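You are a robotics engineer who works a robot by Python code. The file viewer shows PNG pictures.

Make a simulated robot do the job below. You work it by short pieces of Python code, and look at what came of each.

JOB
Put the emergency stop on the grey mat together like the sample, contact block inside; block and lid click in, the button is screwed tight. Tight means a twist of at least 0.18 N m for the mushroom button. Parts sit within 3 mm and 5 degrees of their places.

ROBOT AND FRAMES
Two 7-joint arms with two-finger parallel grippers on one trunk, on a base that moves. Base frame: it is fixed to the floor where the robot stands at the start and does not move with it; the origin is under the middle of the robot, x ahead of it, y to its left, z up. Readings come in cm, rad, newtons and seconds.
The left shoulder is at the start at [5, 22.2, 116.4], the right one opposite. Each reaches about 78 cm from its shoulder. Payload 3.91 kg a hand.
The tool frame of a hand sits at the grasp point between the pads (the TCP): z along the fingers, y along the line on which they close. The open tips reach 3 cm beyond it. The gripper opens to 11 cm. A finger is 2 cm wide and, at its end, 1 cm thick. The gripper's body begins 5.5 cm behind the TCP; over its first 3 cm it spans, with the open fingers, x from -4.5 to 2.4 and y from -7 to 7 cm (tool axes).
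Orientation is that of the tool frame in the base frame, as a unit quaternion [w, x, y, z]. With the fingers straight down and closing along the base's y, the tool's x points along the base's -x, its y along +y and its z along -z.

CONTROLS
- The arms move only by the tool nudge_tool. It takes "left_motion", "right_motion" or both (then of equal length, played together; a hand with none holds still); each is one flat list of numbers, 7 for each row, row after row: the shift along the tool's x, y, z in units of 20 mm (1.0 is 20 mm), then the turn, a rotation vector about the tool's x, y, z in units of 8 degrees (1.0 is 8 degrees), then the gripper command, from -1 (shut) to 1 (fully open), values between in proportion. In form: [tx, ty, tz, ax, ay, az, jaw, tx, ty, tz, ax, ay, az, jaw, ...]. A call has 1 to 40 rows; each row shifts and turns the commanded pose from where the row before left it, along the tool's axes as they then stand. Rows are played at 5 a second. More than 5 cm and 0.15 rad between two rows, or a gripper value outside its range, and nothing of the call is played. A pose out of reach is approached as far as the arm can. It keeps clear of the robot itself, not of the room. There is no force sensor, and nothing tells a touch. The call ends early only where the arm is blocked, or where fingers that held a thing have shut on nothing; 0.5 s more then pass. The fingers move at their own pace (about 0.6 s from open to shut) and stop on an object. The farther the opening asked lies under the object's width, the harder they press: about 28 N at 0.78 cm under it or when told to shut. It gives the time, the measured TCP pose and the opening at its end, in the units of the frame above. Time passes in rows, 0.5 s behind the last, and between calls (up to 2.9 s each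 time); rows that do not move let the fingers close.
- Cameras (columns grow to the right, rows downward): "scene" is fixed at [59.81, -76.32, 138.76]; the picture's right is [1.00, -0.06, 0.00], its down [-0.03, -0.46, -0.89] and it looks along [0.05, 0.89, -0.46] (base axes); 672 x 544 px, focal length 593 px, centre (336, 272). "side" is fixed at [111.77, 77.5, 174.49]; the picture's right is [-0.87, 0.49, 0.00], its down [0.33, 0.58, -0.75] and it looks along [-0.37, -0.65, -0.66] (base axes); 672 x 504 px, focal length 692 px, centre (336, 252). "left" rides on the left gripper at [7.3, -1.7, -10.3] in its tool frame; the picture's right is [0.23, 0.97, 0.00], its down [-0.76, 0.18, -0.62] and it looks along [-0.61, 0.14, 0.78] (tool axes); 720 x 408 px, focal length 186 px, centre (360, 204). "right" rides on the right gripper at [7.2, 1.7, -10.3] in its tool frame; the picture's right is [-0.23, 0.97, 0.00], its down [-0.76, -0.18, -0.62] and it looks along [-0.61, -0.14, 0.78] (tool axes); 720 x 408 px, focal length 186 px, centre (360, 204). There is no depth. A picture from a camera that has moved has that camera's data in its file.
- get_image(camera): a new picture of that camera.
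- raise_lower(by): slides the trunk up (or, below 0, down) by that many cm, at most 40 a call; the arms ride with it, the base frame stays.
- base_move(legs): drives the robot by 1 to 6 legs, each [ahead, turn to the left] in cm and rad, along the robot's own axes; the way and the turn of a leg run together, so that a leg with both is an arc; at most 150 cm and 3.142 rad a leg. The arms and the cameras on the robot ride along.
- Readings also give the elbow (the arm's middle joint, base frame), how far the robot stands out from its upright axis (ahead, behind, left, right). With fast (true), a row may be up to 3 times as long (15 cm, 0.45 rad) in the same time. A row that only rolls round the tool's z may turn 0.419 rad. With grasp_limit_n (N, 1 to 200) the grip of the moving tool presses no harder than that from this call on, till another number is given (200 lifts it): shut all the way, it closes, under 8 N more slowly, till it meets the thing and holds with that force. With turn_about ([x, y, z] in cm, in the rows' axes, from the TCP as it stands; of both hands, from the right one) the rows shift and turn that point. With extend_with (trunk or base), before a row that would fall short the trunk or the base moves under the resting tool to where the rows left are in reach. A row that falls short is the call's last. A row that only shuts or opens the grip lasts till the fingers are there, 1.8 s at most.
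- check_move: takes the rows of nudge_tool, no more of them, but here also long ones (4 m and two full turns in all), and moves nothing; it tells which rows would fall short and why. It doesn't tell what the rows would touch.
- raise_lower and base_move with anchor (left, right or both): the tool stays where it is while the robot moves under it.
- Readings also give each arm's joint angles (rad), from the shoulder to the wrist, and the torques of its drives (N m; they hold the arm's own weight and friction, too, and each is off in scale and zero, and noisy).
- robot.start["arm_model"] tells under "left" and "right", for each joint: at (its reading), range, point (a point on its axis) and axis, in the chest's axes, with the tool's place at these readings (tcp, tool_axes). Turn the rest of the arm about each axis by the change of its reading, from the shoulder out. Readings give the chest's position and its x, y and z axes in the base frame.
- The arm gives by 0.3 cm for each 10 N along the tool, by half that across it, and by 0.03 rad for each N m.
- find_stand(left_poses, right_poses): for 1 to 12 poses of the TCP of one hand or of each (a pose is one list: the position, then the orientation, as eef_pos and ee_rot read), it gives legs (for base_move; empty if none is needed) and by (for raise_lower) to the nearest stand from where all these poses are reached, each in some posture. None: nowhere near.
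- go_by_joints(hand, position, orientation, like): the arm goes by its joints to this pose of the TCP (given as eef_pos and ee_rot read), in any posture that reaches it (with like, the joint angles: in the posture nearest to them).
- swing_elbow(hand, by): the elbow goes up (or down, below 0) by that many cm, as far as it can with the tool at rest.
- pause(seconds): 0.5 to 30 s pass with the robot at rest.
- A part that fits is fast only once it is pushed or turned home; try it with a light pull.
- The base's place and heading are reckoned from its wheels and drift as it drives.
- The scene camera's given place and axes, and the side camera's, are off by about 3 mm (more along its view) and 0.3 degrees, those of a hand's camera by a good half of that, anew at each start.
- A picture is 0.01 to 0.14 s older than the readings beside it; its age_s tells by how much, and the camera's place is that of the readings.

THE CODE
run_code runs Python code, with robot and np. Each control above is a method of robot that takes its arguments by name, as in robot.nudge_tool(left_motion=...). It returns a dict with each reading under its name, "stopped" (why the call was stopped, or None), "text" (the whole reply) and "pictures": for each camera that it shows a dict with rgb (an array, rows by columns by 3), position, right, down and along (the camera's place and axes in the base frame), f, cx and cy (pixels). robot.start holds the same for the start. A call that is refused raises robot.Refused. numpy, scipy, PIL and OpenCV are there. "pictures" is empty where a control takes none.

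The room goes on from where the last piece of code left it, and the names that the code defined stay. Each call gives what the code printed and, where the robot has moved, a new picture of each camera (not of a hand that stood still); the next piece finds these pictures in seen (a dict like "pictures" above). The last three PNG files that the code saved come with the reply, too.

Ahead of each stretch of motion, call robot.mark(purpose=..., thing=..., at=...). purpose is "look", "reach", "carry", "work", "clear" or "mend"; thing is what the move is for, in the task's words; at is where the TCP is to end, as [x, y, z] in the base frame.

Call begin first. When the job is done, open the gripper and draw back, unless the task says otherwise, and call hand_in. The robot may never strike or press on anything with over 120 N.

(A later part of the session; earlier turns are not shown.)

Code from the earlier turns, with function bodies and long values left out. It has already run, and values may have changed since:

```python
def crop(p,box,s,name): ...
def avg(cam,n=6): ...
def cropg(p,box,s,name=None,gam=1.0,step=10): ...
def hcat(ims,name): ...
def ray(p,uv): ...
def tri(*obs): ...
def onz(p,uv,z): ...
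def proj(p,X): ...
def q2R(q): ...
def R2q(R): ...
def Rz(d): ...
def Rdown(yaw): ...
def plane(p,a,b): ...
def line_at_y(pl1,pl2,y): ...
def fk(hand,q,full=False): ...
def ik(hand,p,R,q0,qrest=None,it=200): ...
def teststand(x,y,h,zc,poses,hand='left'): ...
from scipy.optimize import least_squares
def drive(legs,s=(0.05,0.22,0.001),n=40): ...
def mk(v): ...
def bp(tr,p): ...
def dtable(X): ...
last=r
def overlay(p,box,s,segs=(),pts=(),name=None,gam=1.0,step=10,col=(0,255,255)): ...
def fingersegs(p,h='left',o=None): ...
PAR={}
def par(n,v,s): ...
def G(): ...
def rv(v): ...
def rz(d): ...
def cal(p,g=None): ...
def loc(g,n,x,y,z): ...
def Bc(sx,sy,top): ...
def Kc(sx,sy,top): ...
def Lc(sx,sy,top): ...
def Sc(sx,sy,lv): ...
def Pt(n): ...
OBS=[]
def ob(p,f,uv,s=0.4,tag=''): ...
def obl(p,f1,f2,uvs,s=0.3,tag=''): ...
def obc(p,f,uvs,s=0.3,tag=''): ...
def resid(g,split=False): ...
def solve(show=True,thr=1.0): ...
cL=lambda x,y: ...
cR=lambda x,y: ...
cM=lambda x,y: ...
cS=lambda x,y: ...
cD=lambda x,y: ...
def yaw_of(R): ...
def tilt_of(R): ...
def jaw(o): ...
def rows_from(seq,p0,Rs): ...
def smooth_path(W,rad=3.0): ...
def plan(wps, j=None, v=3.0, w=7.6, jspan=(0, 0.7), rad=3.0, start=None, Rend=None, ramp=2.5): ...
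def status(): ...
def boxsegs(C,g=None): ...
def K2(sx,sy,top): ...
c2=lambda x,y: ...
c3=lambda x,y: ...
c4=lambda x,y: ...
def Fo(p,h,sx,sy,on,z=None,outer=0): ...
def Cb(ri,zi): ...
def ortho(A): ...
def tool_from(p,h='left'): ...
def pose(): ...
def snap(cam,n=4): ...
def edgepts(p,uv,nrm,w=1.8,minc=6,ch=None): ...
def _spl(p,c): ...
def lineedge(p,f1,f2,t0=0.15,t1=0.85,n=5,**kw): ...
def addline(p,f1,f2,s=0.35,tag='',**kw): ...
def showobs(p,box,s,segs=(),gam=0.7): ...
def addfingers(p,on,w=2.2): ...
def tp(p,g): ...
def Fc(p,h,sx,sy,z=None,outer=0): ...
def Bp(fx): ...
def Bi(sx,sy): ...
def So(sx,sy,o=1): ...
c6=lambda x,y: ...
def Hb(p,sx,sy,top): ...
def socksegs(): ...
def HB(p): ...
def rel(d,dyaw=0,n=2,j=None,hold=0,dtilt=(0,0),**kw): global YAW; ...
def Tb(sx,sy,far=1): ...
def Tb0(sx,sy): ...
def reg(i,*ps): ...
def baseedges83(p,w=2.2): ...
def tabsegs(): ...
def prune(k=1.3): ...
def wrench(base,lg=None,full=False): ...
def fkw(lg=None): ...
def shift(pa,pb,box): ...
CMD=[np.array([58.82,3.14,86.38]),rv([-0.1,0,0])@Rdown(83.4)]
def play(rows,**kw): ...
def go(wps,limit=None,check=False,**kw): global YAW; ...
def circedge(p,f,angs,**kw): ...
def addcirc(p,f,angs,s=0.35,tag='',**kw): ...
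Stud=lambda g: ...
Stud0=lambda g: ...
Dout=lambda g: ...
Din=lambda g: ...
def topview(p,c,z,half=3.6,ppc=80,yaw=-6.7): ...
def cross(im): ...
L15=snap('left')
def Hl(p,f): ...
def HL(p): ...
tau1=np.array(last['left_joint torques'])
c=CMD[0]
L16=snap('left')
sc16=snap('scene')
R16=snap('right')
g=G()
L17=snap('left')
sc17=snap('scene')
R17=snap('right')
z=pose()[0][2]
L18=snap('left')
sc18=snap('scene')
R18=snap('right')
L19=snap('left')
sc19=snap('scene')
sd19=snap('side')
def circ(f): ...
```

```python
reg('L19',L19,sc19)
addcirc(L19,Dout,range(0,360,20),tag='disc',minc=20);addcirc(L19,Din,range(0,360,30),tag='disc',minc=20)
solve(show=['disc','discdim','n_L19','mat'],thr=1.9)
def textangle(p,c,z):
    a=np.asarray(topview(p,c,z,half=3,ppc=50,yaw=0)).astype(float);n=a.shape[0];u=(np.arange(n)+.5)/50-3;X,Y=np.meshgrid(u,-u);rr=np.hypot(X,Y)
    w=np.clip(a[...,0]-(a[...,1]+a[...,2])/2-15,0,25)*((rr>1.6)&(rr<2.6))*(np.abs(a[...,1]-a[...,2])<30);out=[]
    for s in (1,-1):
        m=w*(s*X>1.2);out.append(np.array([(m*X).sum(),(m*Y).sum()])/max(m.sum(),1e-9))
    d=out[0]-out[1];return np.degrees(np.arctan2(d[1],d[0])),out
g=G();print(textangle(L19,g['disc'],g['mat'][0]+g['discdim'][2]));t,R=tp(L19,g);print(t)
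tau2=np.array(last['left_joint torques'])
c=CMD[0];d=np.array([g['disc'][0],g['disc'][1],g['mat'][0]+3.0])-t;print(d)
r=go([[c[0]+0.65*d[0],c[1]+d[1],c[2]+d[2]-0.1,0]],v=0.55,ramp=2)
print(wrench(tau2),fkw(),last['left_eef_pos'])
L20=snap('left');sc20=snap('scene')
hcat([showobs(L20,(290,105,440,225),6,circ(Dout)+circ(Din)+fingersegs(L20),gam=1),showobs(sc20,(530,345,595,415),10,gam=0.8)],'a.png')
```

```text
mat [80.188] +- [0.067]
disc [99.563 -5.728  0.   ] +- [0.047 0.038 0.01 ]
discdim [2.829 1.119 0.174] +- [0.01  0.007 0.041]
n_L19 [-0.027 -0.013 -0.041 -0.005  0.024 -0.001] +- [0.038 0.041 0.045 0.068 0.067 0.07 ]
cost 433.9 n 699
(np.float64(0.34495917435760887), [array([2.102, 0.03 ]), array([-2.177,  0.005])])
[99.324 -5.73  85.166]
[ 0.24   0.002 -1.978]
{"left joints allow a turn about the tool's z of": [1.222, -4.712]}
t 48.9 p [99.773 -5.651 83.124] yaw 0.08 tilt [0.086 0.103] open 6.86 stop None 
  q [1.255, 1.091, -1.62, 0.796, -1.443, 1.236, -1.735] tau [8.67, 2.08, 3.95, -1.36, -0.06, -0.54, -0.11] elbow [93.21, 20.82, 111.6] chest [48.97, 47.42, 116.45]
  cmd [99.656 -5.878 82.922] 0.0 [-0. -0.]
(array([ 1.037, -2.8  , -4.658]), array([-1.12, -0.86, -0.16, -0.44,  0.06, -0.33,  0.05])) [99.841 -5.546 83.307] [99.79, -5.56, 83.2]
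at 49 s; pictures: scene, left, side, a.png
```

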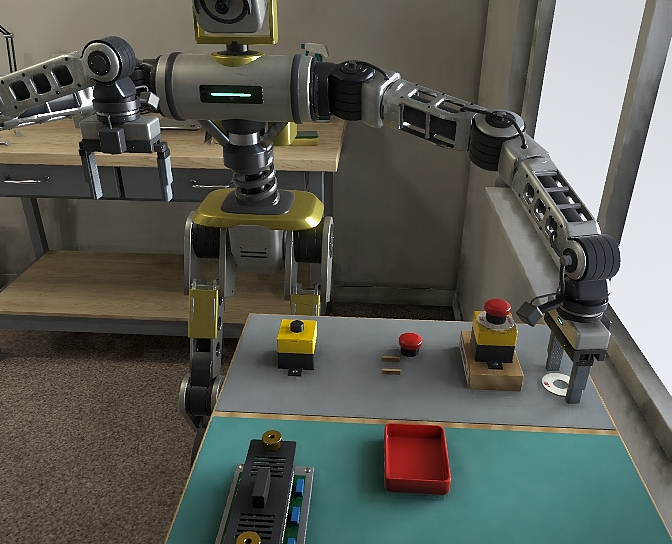

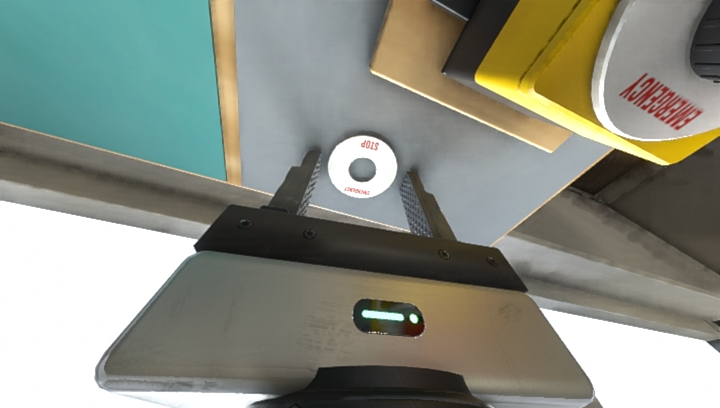

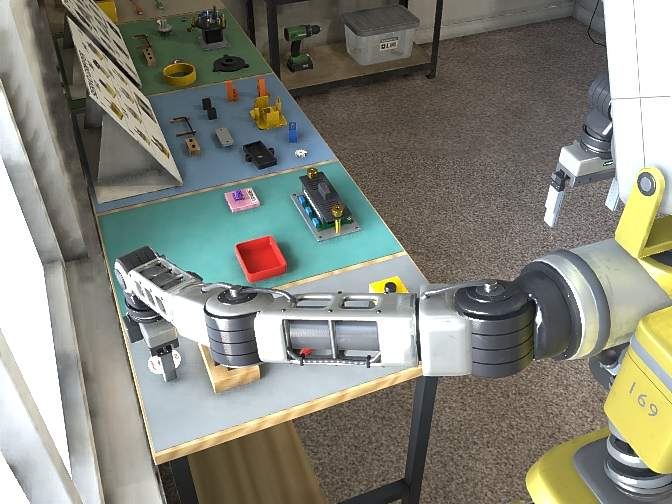

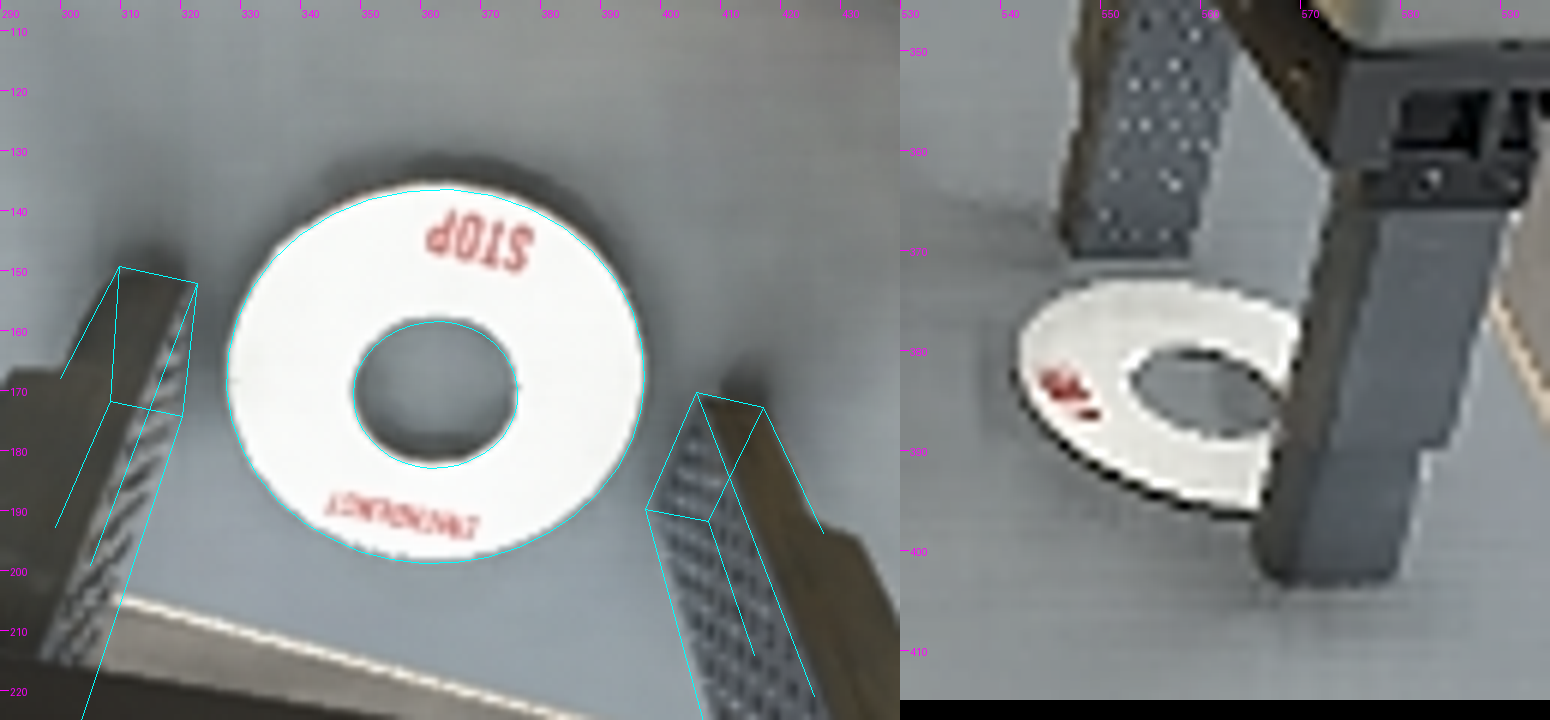

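```python
r=play([0,0,0,0,0,0,-1],grasp_limit_n=12)
L21=snap('left')
print('opening',last['left_opening'])
if 5.2<last['left_opening']<5.9:
    robot.mark(purpose="carry",thing="legend disc of the emergency stop",at=[59.05,3.05,88.9])
    c=CMD[0];r=go([[c[0],c[1],85.5,0]],v=1.0,ramp=2)
L22=snap('left');sc22=snap('scene')
hcat([showobs(L21,(310,115,420,215),5,gam=1),showobs(L22,(310,115,420,215),5,gam=1),showobs(sc22,(530,335,595,405),8,gam=0.8)],'a.png')
```

```text
{"left joints allow a turn about the tool's z of": [1.222, -4.712]}
t 50.4 p [99.776 -5.744 83.256] yaw -0.08 tilt [ 0.133 -0.019] open 5.51 stop None 
  q [1.255, 1.091, -1.62, 0.798, -1.442, 1.234, -1.735] tau [8.41, 2.46, 3.34, -1.29, 0.01, 0.0, -0.18] elbow [93.3, 20.95, 111.64] chest [48.98, 47.4, 116.45]
  cmd [99.656 -5.878 82.922] 0.0 [-0. -0.]
opening 5.51
{"left joints allow a turn about the tool's z of": [1.222, -4.712]}
t 51.7 p [99.642 -5.885 85.703] yaw -0.05 tilt [ 0.113 -0.045] open 5.53 stop None 
  q [1.311, 1.127, -1.613, 0.855, -1.473, 1.288, -1.705] tau [9.97, 1.91, 4.12, -1.44, 0.04, -0.08, -0.19] elbow [93.95, 21.42, 112.49] chest [49.0, 47.38, 116.45]
  cmd [99.656 -5.878 85.5  ] 0.0 [-0. -0.]
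at 52 s; pictures: scene, left, side, a.png
```

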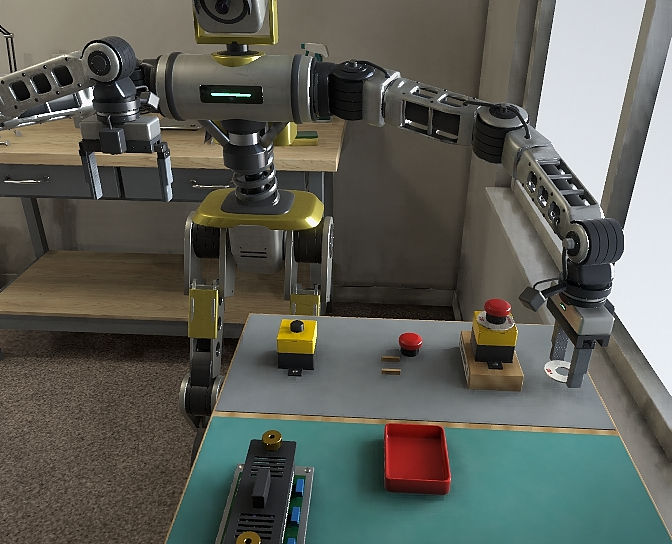

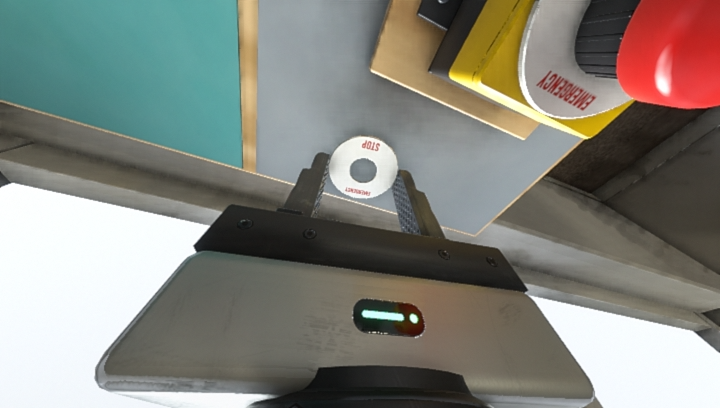

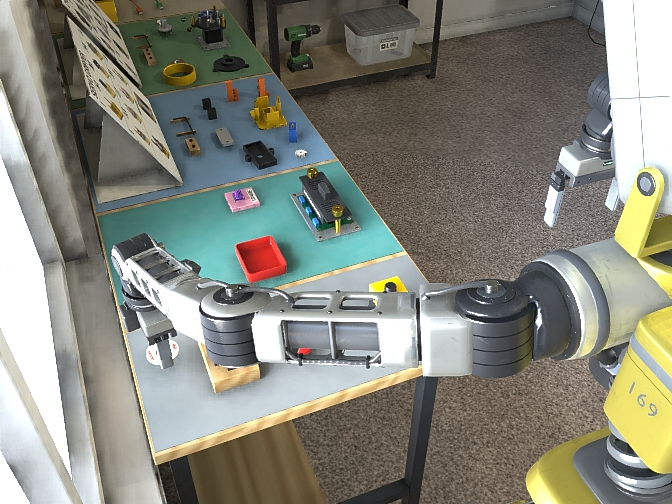

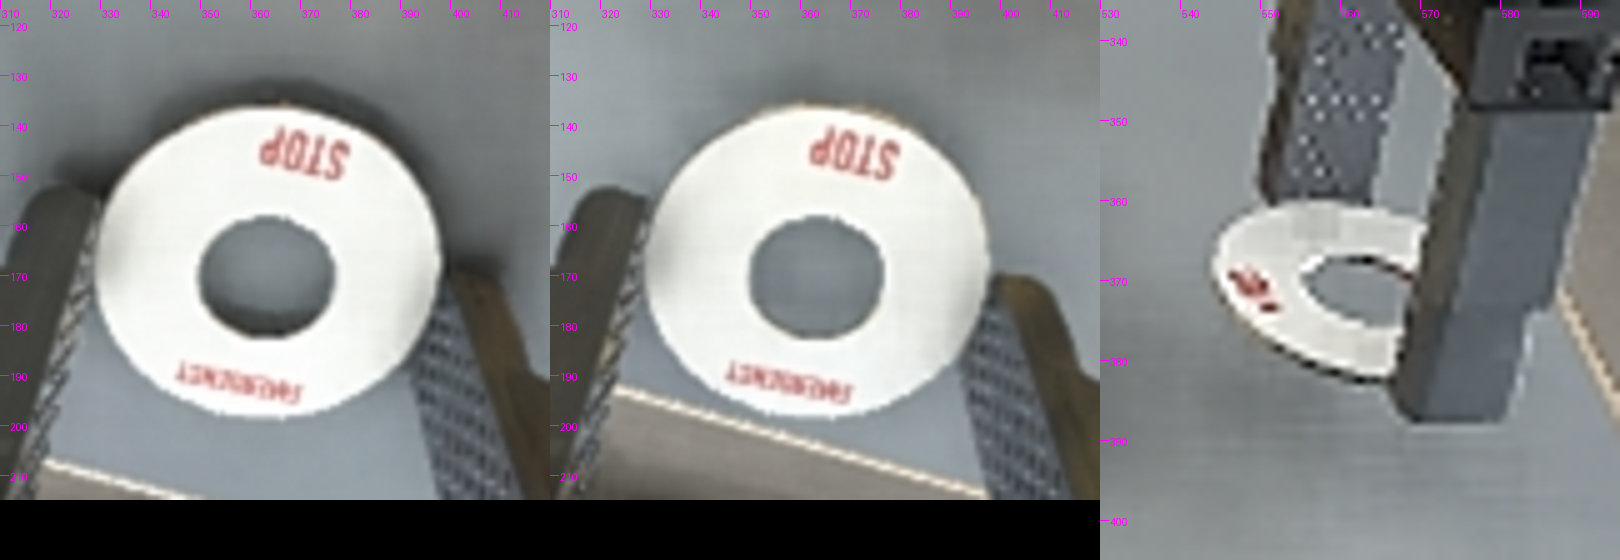

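```python
c=CMD[0]
r=go([[c[0],c[1],98.3,0],[84,-2.5,98.3,-2.5],[59.03,3.0,95,-7.15],[59.03,3.0,90.6,-7.15]],v=3.0,rad=3.5,ramp=3,check=True)
L23=snap('left');sc23=snap('scene');R23=snap('right')
print('slip',shift(L22,L23,(355,138,385,155)),shift(L22,L23,(342,184,374,197)))
hcat([showobs(L23,(305,105,425,215),8,boxsegs(Bc),gam=1),showobs(sc23,(265,295,330,385),9,gam=0.8)],'a.png')
showobs(R23,(485,85,625,185),8,gam=0.8).save('b.png')
```

```text
{"left joints allow a turn about the tool's z of": [2.443, -3.491]}
t 56.5 p [58.895  3.211 90.614] yaw -6.69 tilt [ 0.205 -0.161] open 5.53 stop None 
  q [1.461, 0.749, -1.663, 1.855, -1.698, 1.435, -0.422] tau [11.0, 0.24, 5.53, 0.3, -0.11, -0.22, -0.19] elbow [85.33, 13.41, 113.9] chest [49.0, 47.39, 116.49]
  cmd [59.03  3.   90.6 ] -7.15 [-0. -0.]
slip (array([ 0.152, -0.211]), 0.979) (array([ 0.218, -0.023]), 0.922)
at 56 s; pictures: scene, left, side, a.png, b.png
```

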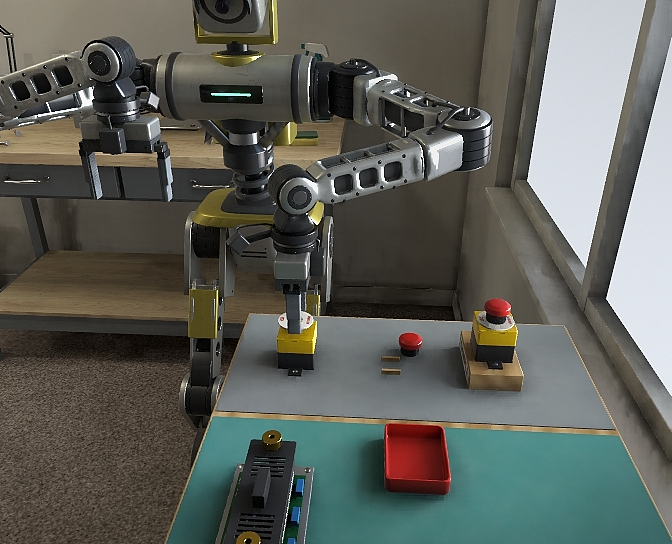

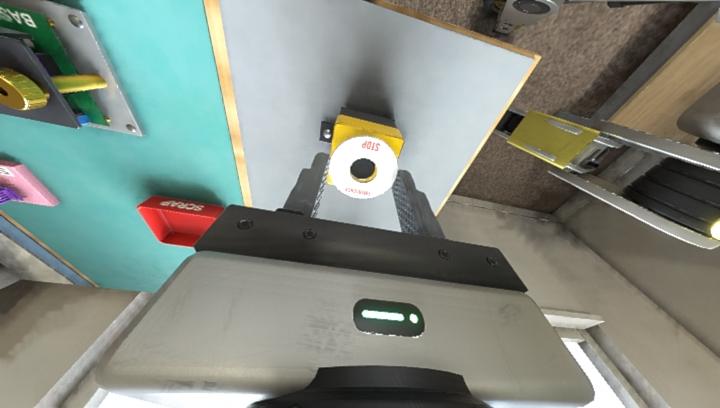

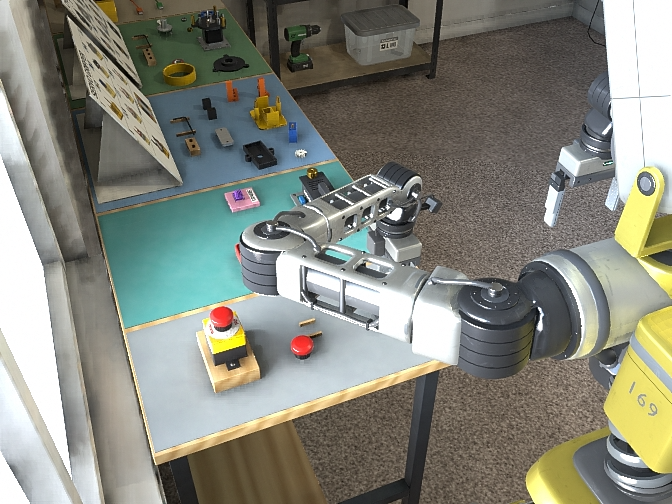

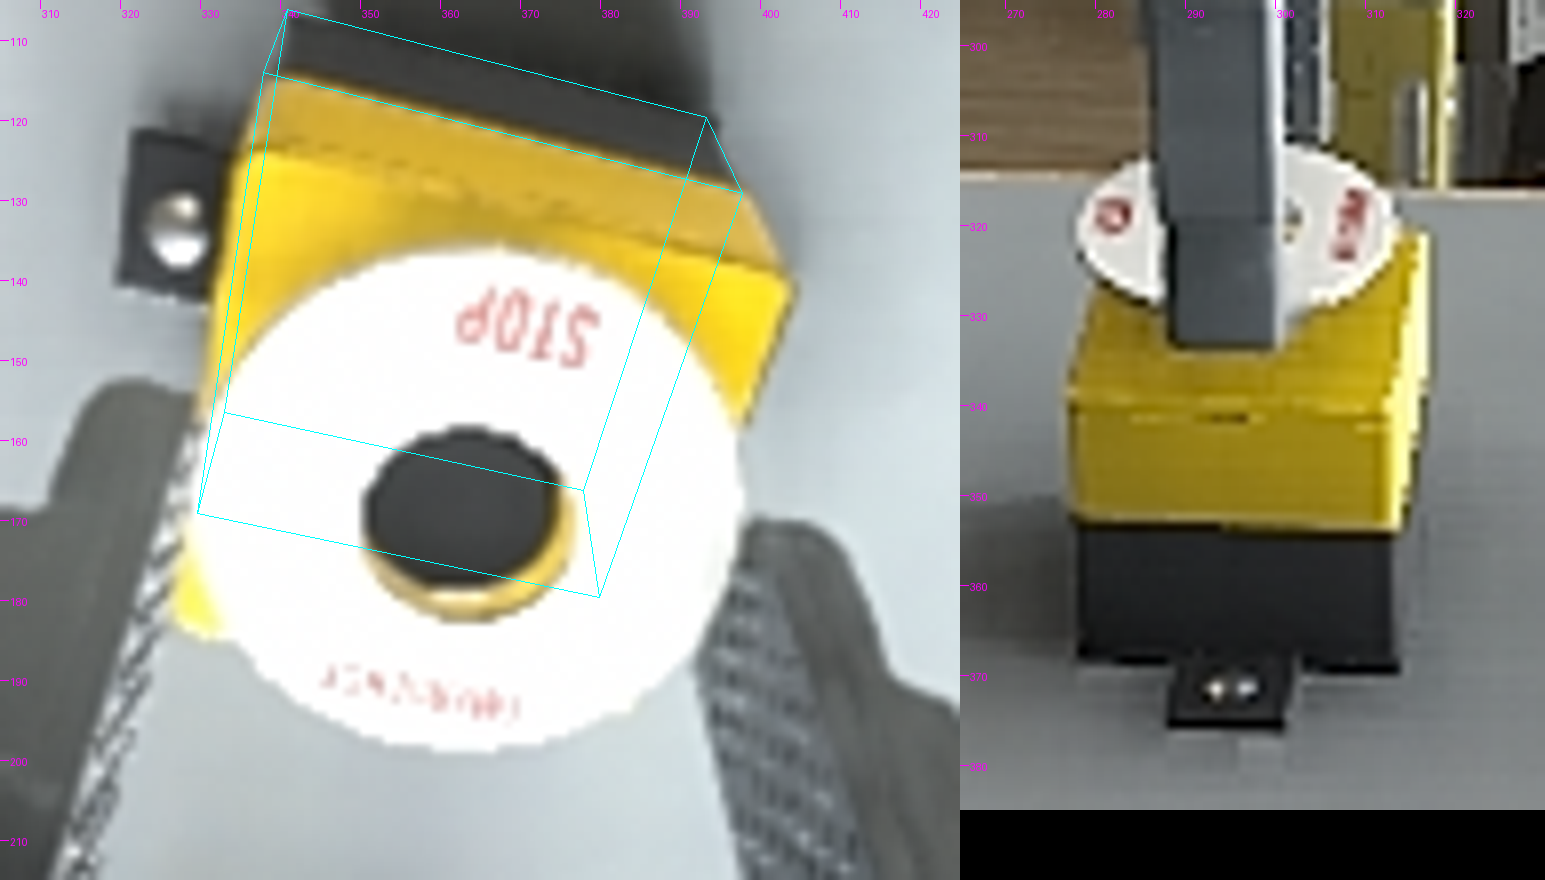

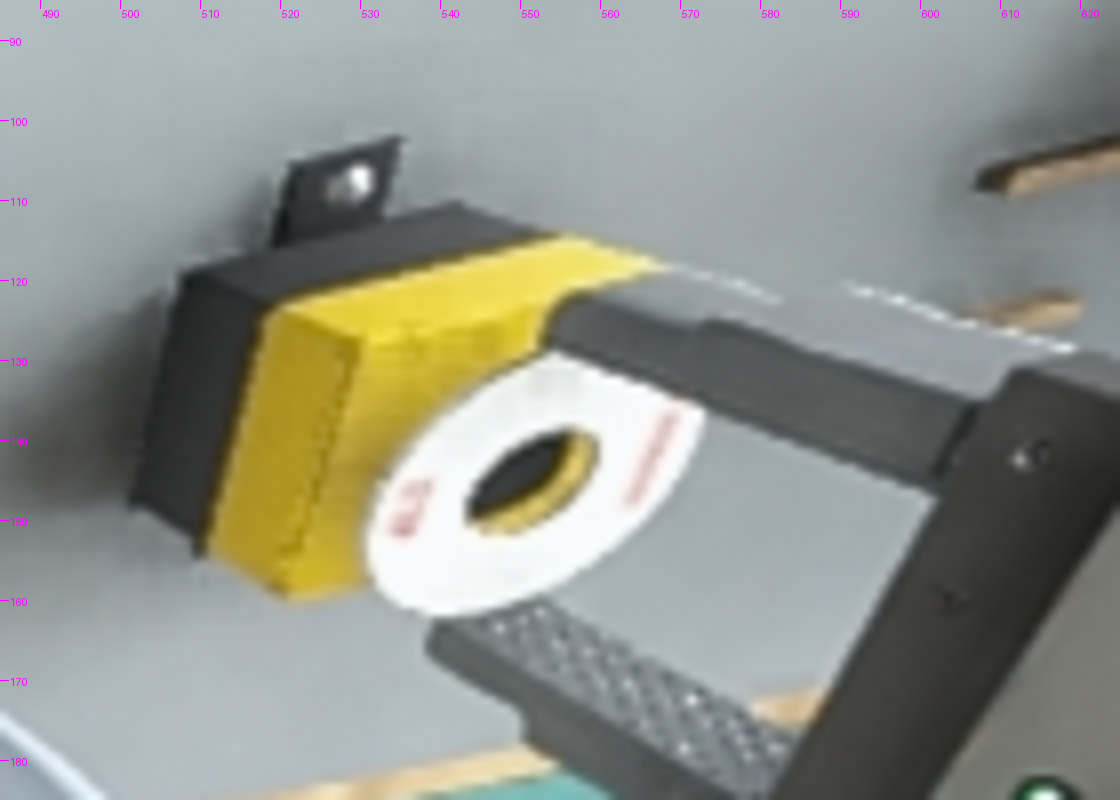

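```python
def subsolve(keys,views,k=1.2):
    global OBS
    ALL=OBS;rest=[o for o in ALL if not any(o[1] is v for v in views)];OBS=[o for o in ALL if any(o[1] is v for v in views)]
    try:
        for it in range(2):
            g0=G();x0=np.concatenate([PAR[k_][0] for k_ in keys]);m=np.concatenate([PAR[k_][1] for k_ in keys]);sg=np.concatenate([PAR[k_][2] for k_ in keys]);ix=np.cumsum([0]+[len(PAR[k_][0]) for k_ in keys])
            un=lambda x:{k_:x[ix[i]:ix[i+1]] for i,k_ in enumerate(keys)}
            def fun(x):
                r=resid({**g0,**un(x)});r=np.sign(r)*np.sqrt(8*(np.sqrt(1+r*r/4)-1));return np.r_[r,(x-m)/sg]
            s=least_squares(fun,x0,method='lm')
            for k_,v in un(s.x).items(): PAR[k_][0]=v.copy()
            if it==0: prune(k)
        C=un(np.sqrt(np.diag(np.linalg.inv(s.jac.T@s.jac))))
        for k_ in keys: print(k_,PAR[k_][0],'+-',C[k_])
        print('cost',round(2*s.cost,1),len(s.fun)-len(x0))
    finally: OBS=rest+OBS
par('top',[0,0,5.71],np.array([.02,.02,.04]))
def Tc(sx,sy,top): return Bp(lambda g:(g['top'][0]+sx*g['liddim'][0],g['top'][1]+sy*g['liddim'][0],g['top'][2] if top else g['basedim'][1]))
TS=lambda g:(Tc(0,0,1)(g)+[0,0,g['liddim'][2]],g['liddim'][3]);TS0=lambda g:(Tc(0,0,1)(g),g['liddim'][3])
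par('hd',[0.25,0,2.82],np.array([.2,.1,.03]))
def Hd(p,i):
    def f(g):
        t,R=tp(p,g);return t+R@g['hd'],g['discdim'][i]
    return f
def discview(p,i,stud=range(-50,95,18)):
    reg(i,p)
    addline(p,Tc(-1,-1,1),Tc(1,-1,1),t0=0.06,t1=0.38,n=4,minc=15);addline(p,Tc(-1,1,1),Tc(1,1,1),t0=0.06,t1=0.25,n=4,minc=15)
    addline(p,Tc(-1,-1,0),Tc(-1,1,0),n=5,minc=15,s=0.5);addline(p,Tc(-1,-1,1),Tc(-1,1,1),t0=0.04,t1=0.25,n=3,minc=12);addline(p,Tc(-1,-1,1),Tc(-1,1,1),t0=0.85,t1=0.96,n=2,minc=12)
    addline(p,Tc(-1,1,0),Tc(-1,1,1),t0=0.3,t1=0.7,n=2,minc=15)
    if stud: addcirc(p,TS,stud,w=1.3,minc=15)
    addcirc(p,Hd(p,1),range(110,240,18),minc=20,w=1.3);addcirc(p,Hd(p,0),list(range(-40,70,15))+list(range(120,250,15)),minc=15)
discview(L23,'L23');reg('L22',L22)
addcirc(L22,Hd(L22,1),range(0,360,20),minc=20);addcirc(L22,Hd(L22,0),range(0,360,15),minc=20)
subsolve(['top','hd','n_L23'],[L22,L23])
g=G();print('hole - stud',Hd(L23,1)(g)[0]-TS(g)[0],'text',textangle(L23,Hd(L23,1)(g)[0],Hd(L23,1)(g)[0][2])[0])
hcat([showobs(L23,(305,105,425,215),8,boxsegs(Tc)+circ(TS)+circ(Hd(L23,0))+circ(Hd(L23,1)),gam=1),showobs(sc23,(265,295,330,385),9,boxsegs(Tc)+circ(Hd(L23,0)),gam=0.8)],'a.png')
showobs(R23,(485,85,625,185),8,boxsegs(Tc)+circ(TS)+circ(Hd(L23,0))+circ(Hd(L23,1)),gam=0.8).save('b.png')
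```

```text
pruned 1
top [0.004 0.007 5.777] +- [0.019 0.019 0.032]
hd [ 0.204 -0.008  2.83 ] +- [0.01  0.006 0.019]
n_L23 [-0.045 -0.057 -0.039 -0.023  0.02  -0.01 ] +- [0.028 0.027 0.041 0.067 0.066 0.067]
cost 70.3 94
hole - stud [-0.181  0.091  0.841] text -1.9106083496271813
at 56 s; pictures: a.png, b.png
```

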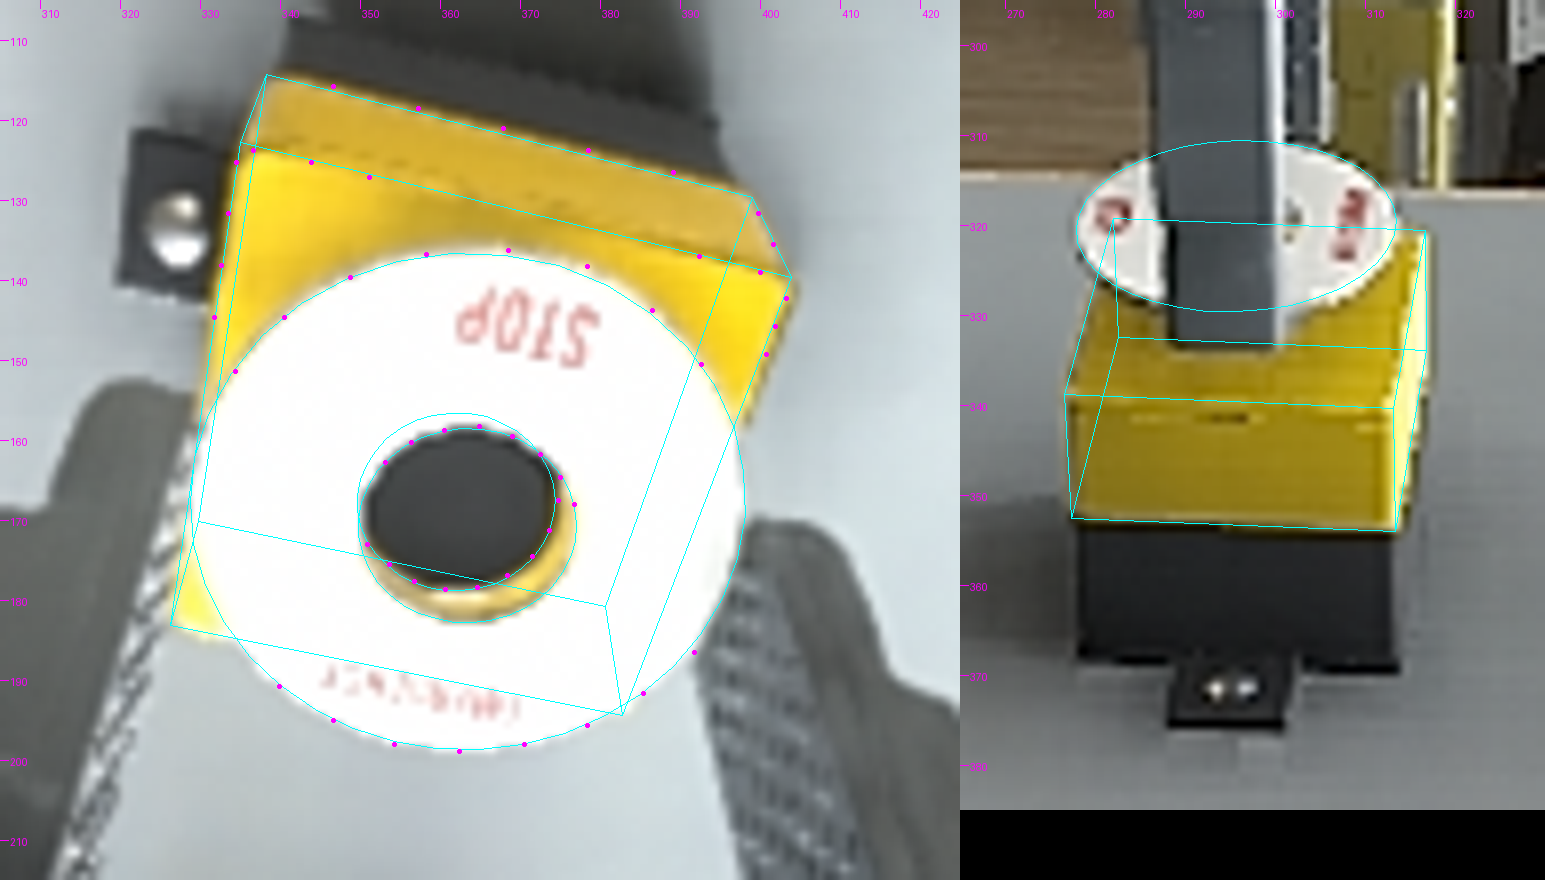

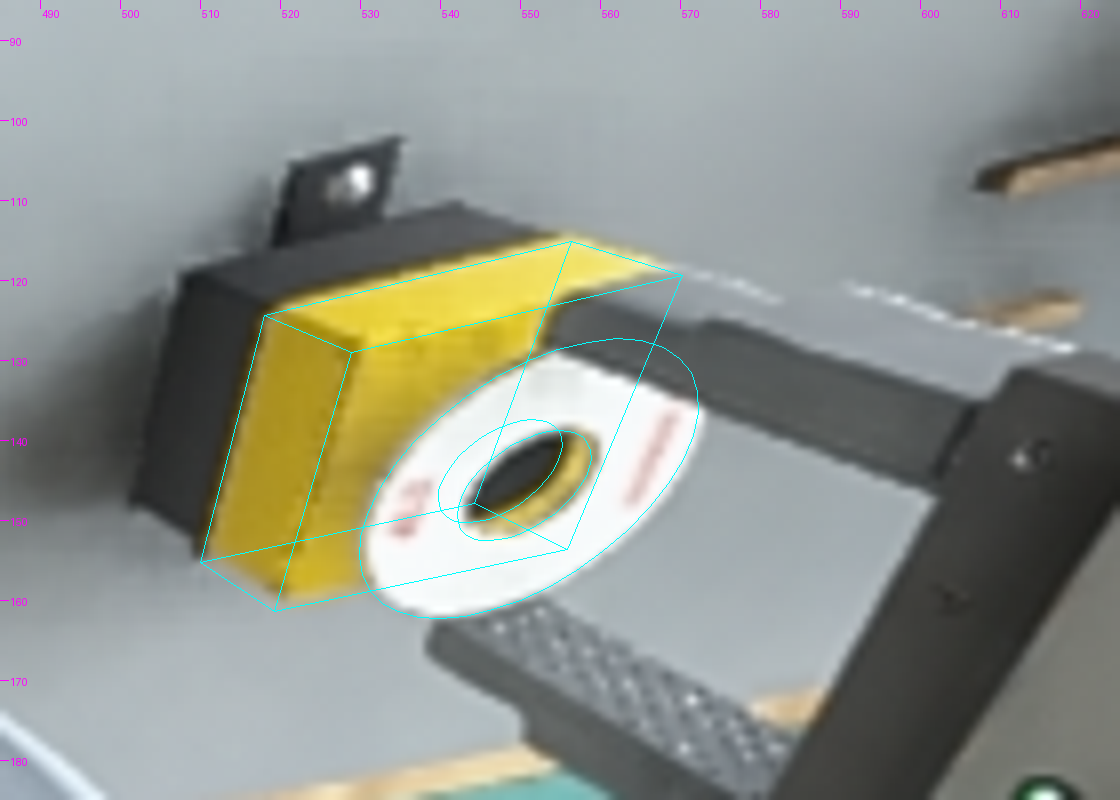

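```python
r=rel([0.1,-0.06,-0.48],dyaw=-0.2,n=2)
L24=snap('left');discview(L24,'L24',stud=None)
subsolve(['n_L24'],[L24])
g=G();print('hole - stud',Hd(L24,1)(g)[0]-TS(g)[0])
hcat([showobs(L24,(305,105,425,215),7,boxsegs(Tc)+circ(TS),gam=1),cropg(L24,(340,150,386,192),16)],'a.png')
```

```text
{"left joints allow a turn about the tool's z of": [2.443, -3.491]}
t 57.2 p [59.096  3.129 90.197] yaw -7.12 tilt [ 0.065 -0.142] open 5.53 stop None 
  q [1.454, 0.75, -1.667, 1.85, -1.705, 1.428, -0.436] tau [10.45, 0.37, 5.62, 0.65, -0.18, -0.32, -0.19] elbow [85.68, 13.51, 113.4] chest [49.0, 47.39, 116.49]
  cmd [59.128  2.941 90.119] -7.35 [-0.001 -0.001]
pruned 1
n_L24 [-0.068 -0.07  -0.028 -0.027  0.023 -0.   ] +- [0.024 0.023 0.047 0.067 0.065 0.068]
cost 44.1 40
hole - stud [-0.01  -0.001  0.434]
at 57 s; pictures: scene, left, side, a.png
```

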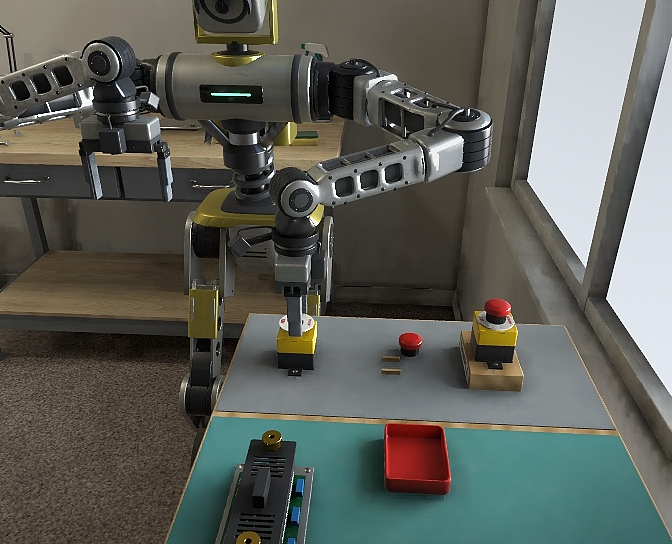

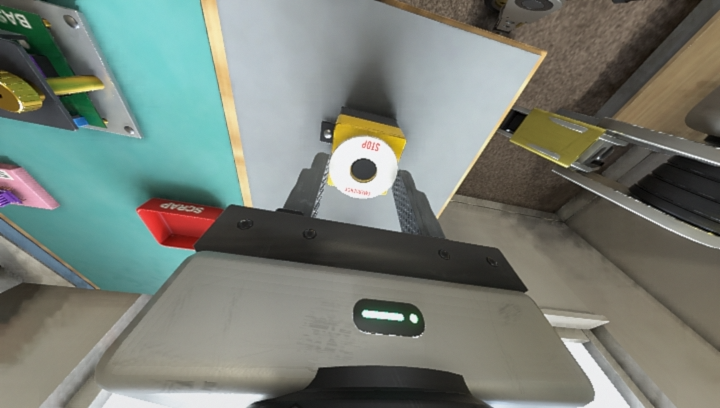

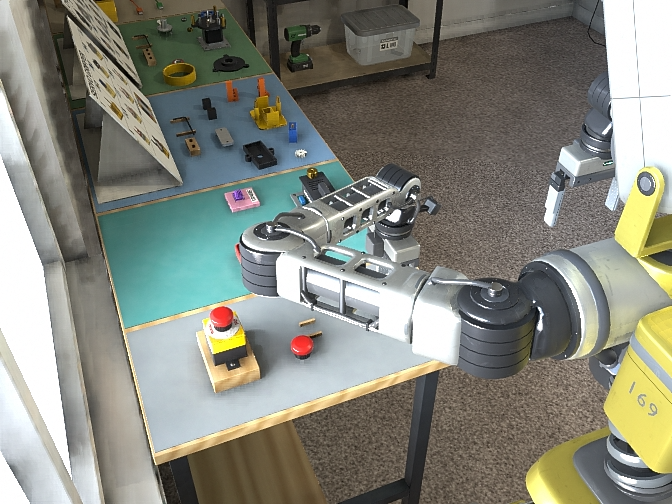

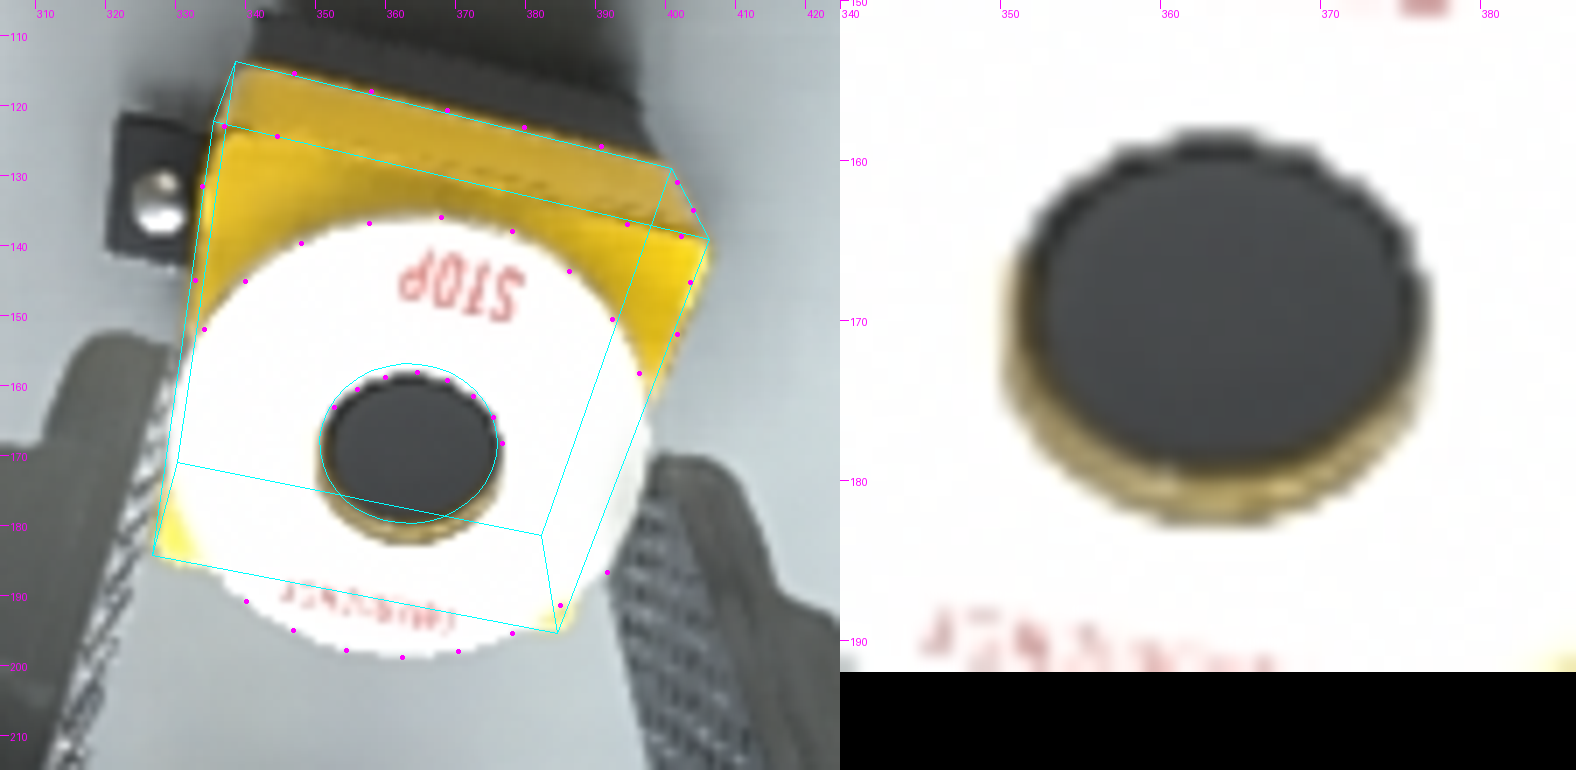

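```python
tau3=np.array(last['left_joint torques'])
r=rel([-0.02,0.01,-0.6],n=3)
print(wrench(tau3))
L25=snap('left');sc25=snap('scene');discview(L25,'L25',stud=None)
subsolve(['n_L25'],[L25])
g=G();print('hole - stud',Hd(L25,1)(g)[0]-TS(g)[0]);print('slip',shift(L24,L25,(355,138,385,155)),shift(L24,L25,(342,184,374,197)))
hcat([showobs(L25,(305,105,425,215),6,gam=1),cropg(L25,(340,150,386,192),10),cropg(sc25,(265,300,330,375),8)],'a.png')
```

```text
{"left joints allow a turn about the tool's z of": [2.443, -3.491]}
t 58.1 p [58.961  3.085 89.549] yaw -7.24 tilt [0.139 0.083] open 5.53 stop None 
  q [1.443, 0.747, -1.672, 1.841, -1.712, 1.419, -0.44] tau [11.07, -0.51, 6.02, -0.18, -0.4, -0.4, -0.14] elbow [85.73, 13.6, 113.38] chest [49.0, 47.4, 116.49]
  cmd [59.107  2.952 89.52 ] -7.35 [-0.001 -0.001]
(array([-2.147, -2.846, -1.004]), array([ 0.62, -0.88,  0.4 , -0.83, -0.22, -0.08,  0.05]))
pruned 2
n_L25 [ 0.043 -0.028  0.027 -0.014  0.032 -0.008] +- [0.023 0.02  0.038 0.067 0.066 0.068]
cost 51.8 36
hole - stud [-0.033  0.009 -0.159]
slip (array([ 0.052, -0.453]), 0.975) (array([-0.212,  0.58 ]), 0.96)
at 58 s; pictures: scene, left, side, a.png
```

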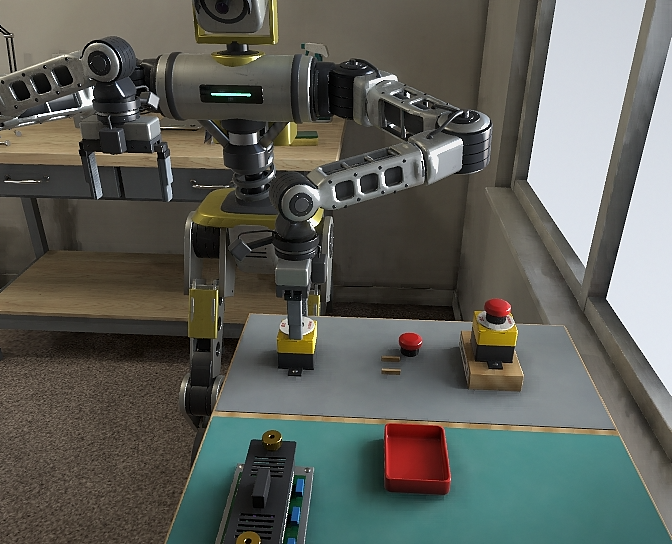

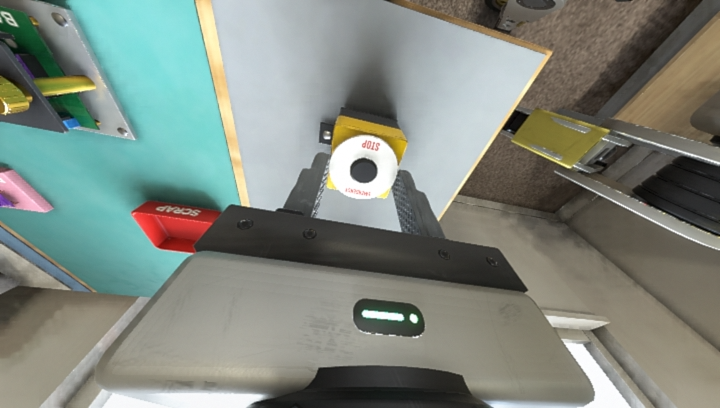

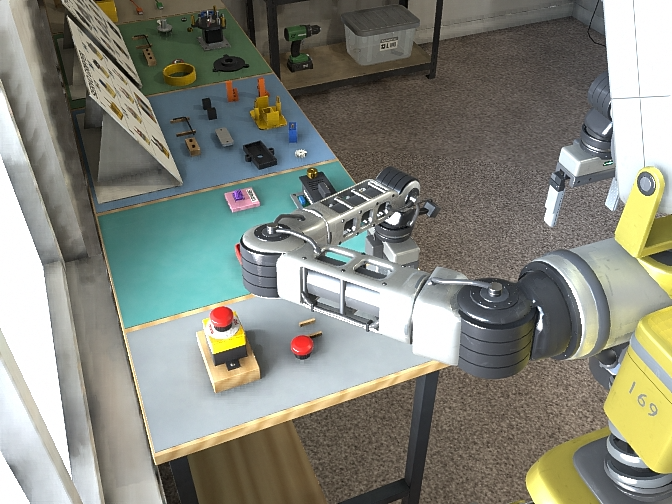

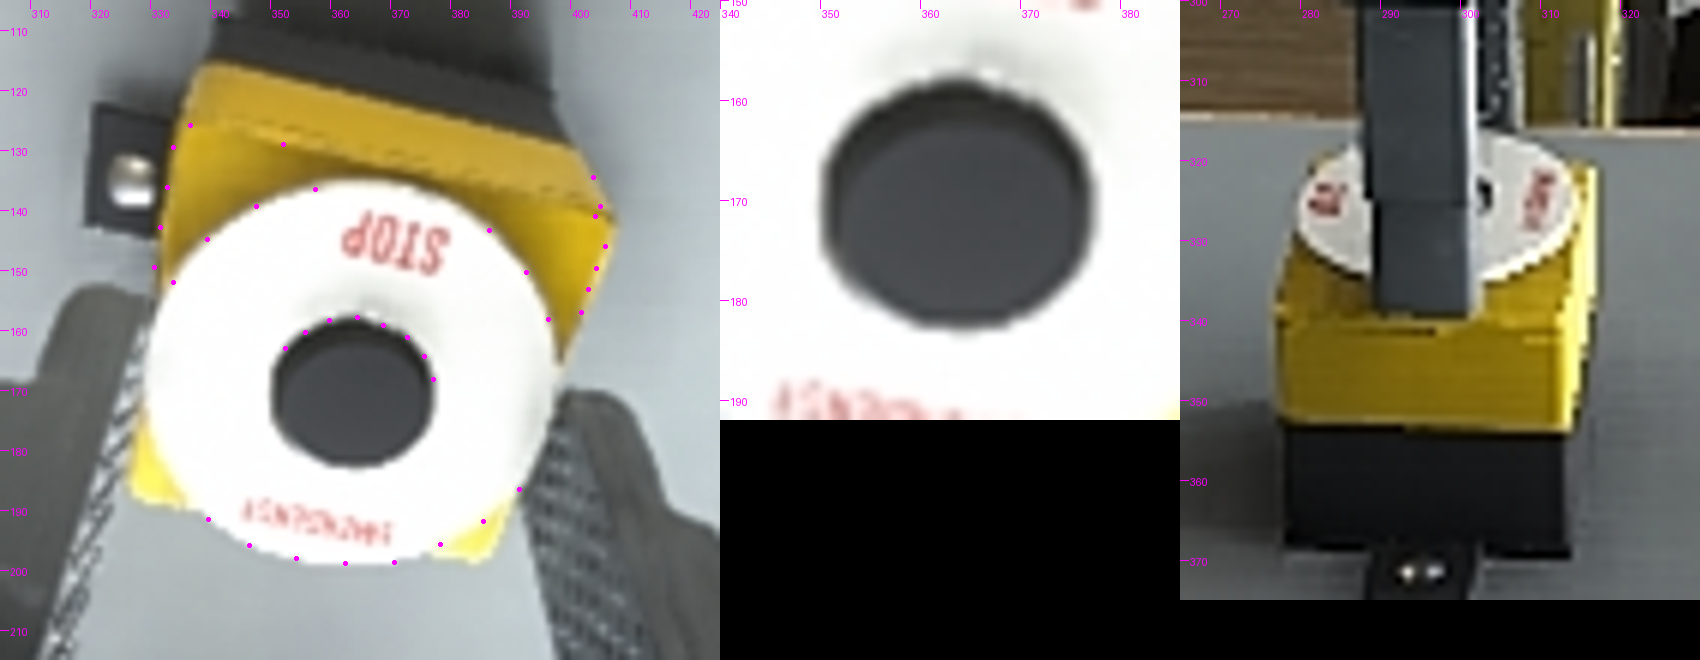

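```python
r=rel([0.01,0,-0.58],n=2)
print(wrench(tau3))
L26=snap('left')
robot.mark(purpose="clear",thing="legend disc of the emergency stop",at=[59.1,3.0,93])
r=play([0,0,0,0,0,0,jaw(6.5)])
L27=snap('left')
g=G();print(g['btn'],g['btndim'])
robot.mark(purpose="reach",thing="mushroom button",at=[77.6,4.19,84.35])
c=CMD[0]
r=go([[c[0],c[1],93.5,-5],[77.56,4.14,93.5,56],[77.56,4.14,87.6,60]],j=jaw(5.6),jspan=(0.35,0.8),v=3.0,rad=2.5,check=True)
L28=snap('left');sc28=snap('scene');R28=snap('right');sd28=snap('side')
hcat([cropg(L26,(305,105,425,215),4),cropg(L27,(305,105,425,215),4),cropg(sc28,(265,305,330,380),9)],'a.png')
hcat([showobs(L28,(305,95,425,215),7,circ(Cb(0,1))+circ(Cb(2,None))+circ(Cb(4,3)),gam=0.9),showobs(sc28,(375,295,445,380),9,fingersegs(sc28),gam=0.8)],'b.png')
```

```text
{"left joints allow a turn about the tool's z of": [2.443, -3.491]}
t 58.8 p [59.073  3.    89.018] yaw -7.29 tilt [ 0.143 -0.011] open 5.53 stop None 
  q [1.435, 0.742, -1.677, 1.834, -1.721, 1.412, -0.442] tau [10.54, -0.79, 5.98, -0.5, -0.56, -0.87, -0.14] elbow [85.49, 13.31, 113.03] chest [49.02, 47.43, 116.5]
  cmd [59.116  2.951 88.94 ] -7.35 [-0.001 -0.001]
(array([-3.664, -4.502, -3.533]), array([ 0.09, -1.16,  0.36, -1.15, -0.38, -0.55,  0.05]))
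{"left joints allow a turn about the tool's z of": [2.443, -3.491]}
t 59.4 p [58.922  2.863 88.815] yaw -7.30 tilt [0.253 0.118] open 6.51 stop None 
  q [1.433, 0.738, -1.677, 1.829, -1.723, 1.41, -0.442] tau [10.64, 0.61, 5.75, 0.53, -0.16, -0.22, -0.09] elbow [85.2, 13.23, 113.05] chest [49.0, 47.39, 116.49]
  cmd [59.116  2.951 88.94 ] -7.35 [-0.001 -0.001]
[77.594  4.204  0.   ] [2.075 2.427 1.51  2.977 1.35 ]
{"left joints allow a turn about the tool's z of": [3.316, -2.618]}
t 62.5 p [77.467  4.356 87.739] yaw 60.27 tilt [0.184 0.337] open 5.63 stop None 
  q [1.377, 1.274, -1.67, 1.915, -1.723, 1.33, 0.291] tau [7.54, 1.13, 5.54, 0.23, -0.1, -0.27, -0.15] elbow [96.18, 24.96, 114.04] chest [48.99, 47.33, 116.22]
  cmd [77.56  4.14 87.6 ] 60.0 [-0. -0.]
at 62 s; pictures: scene, left, side, a.png, b.png
```

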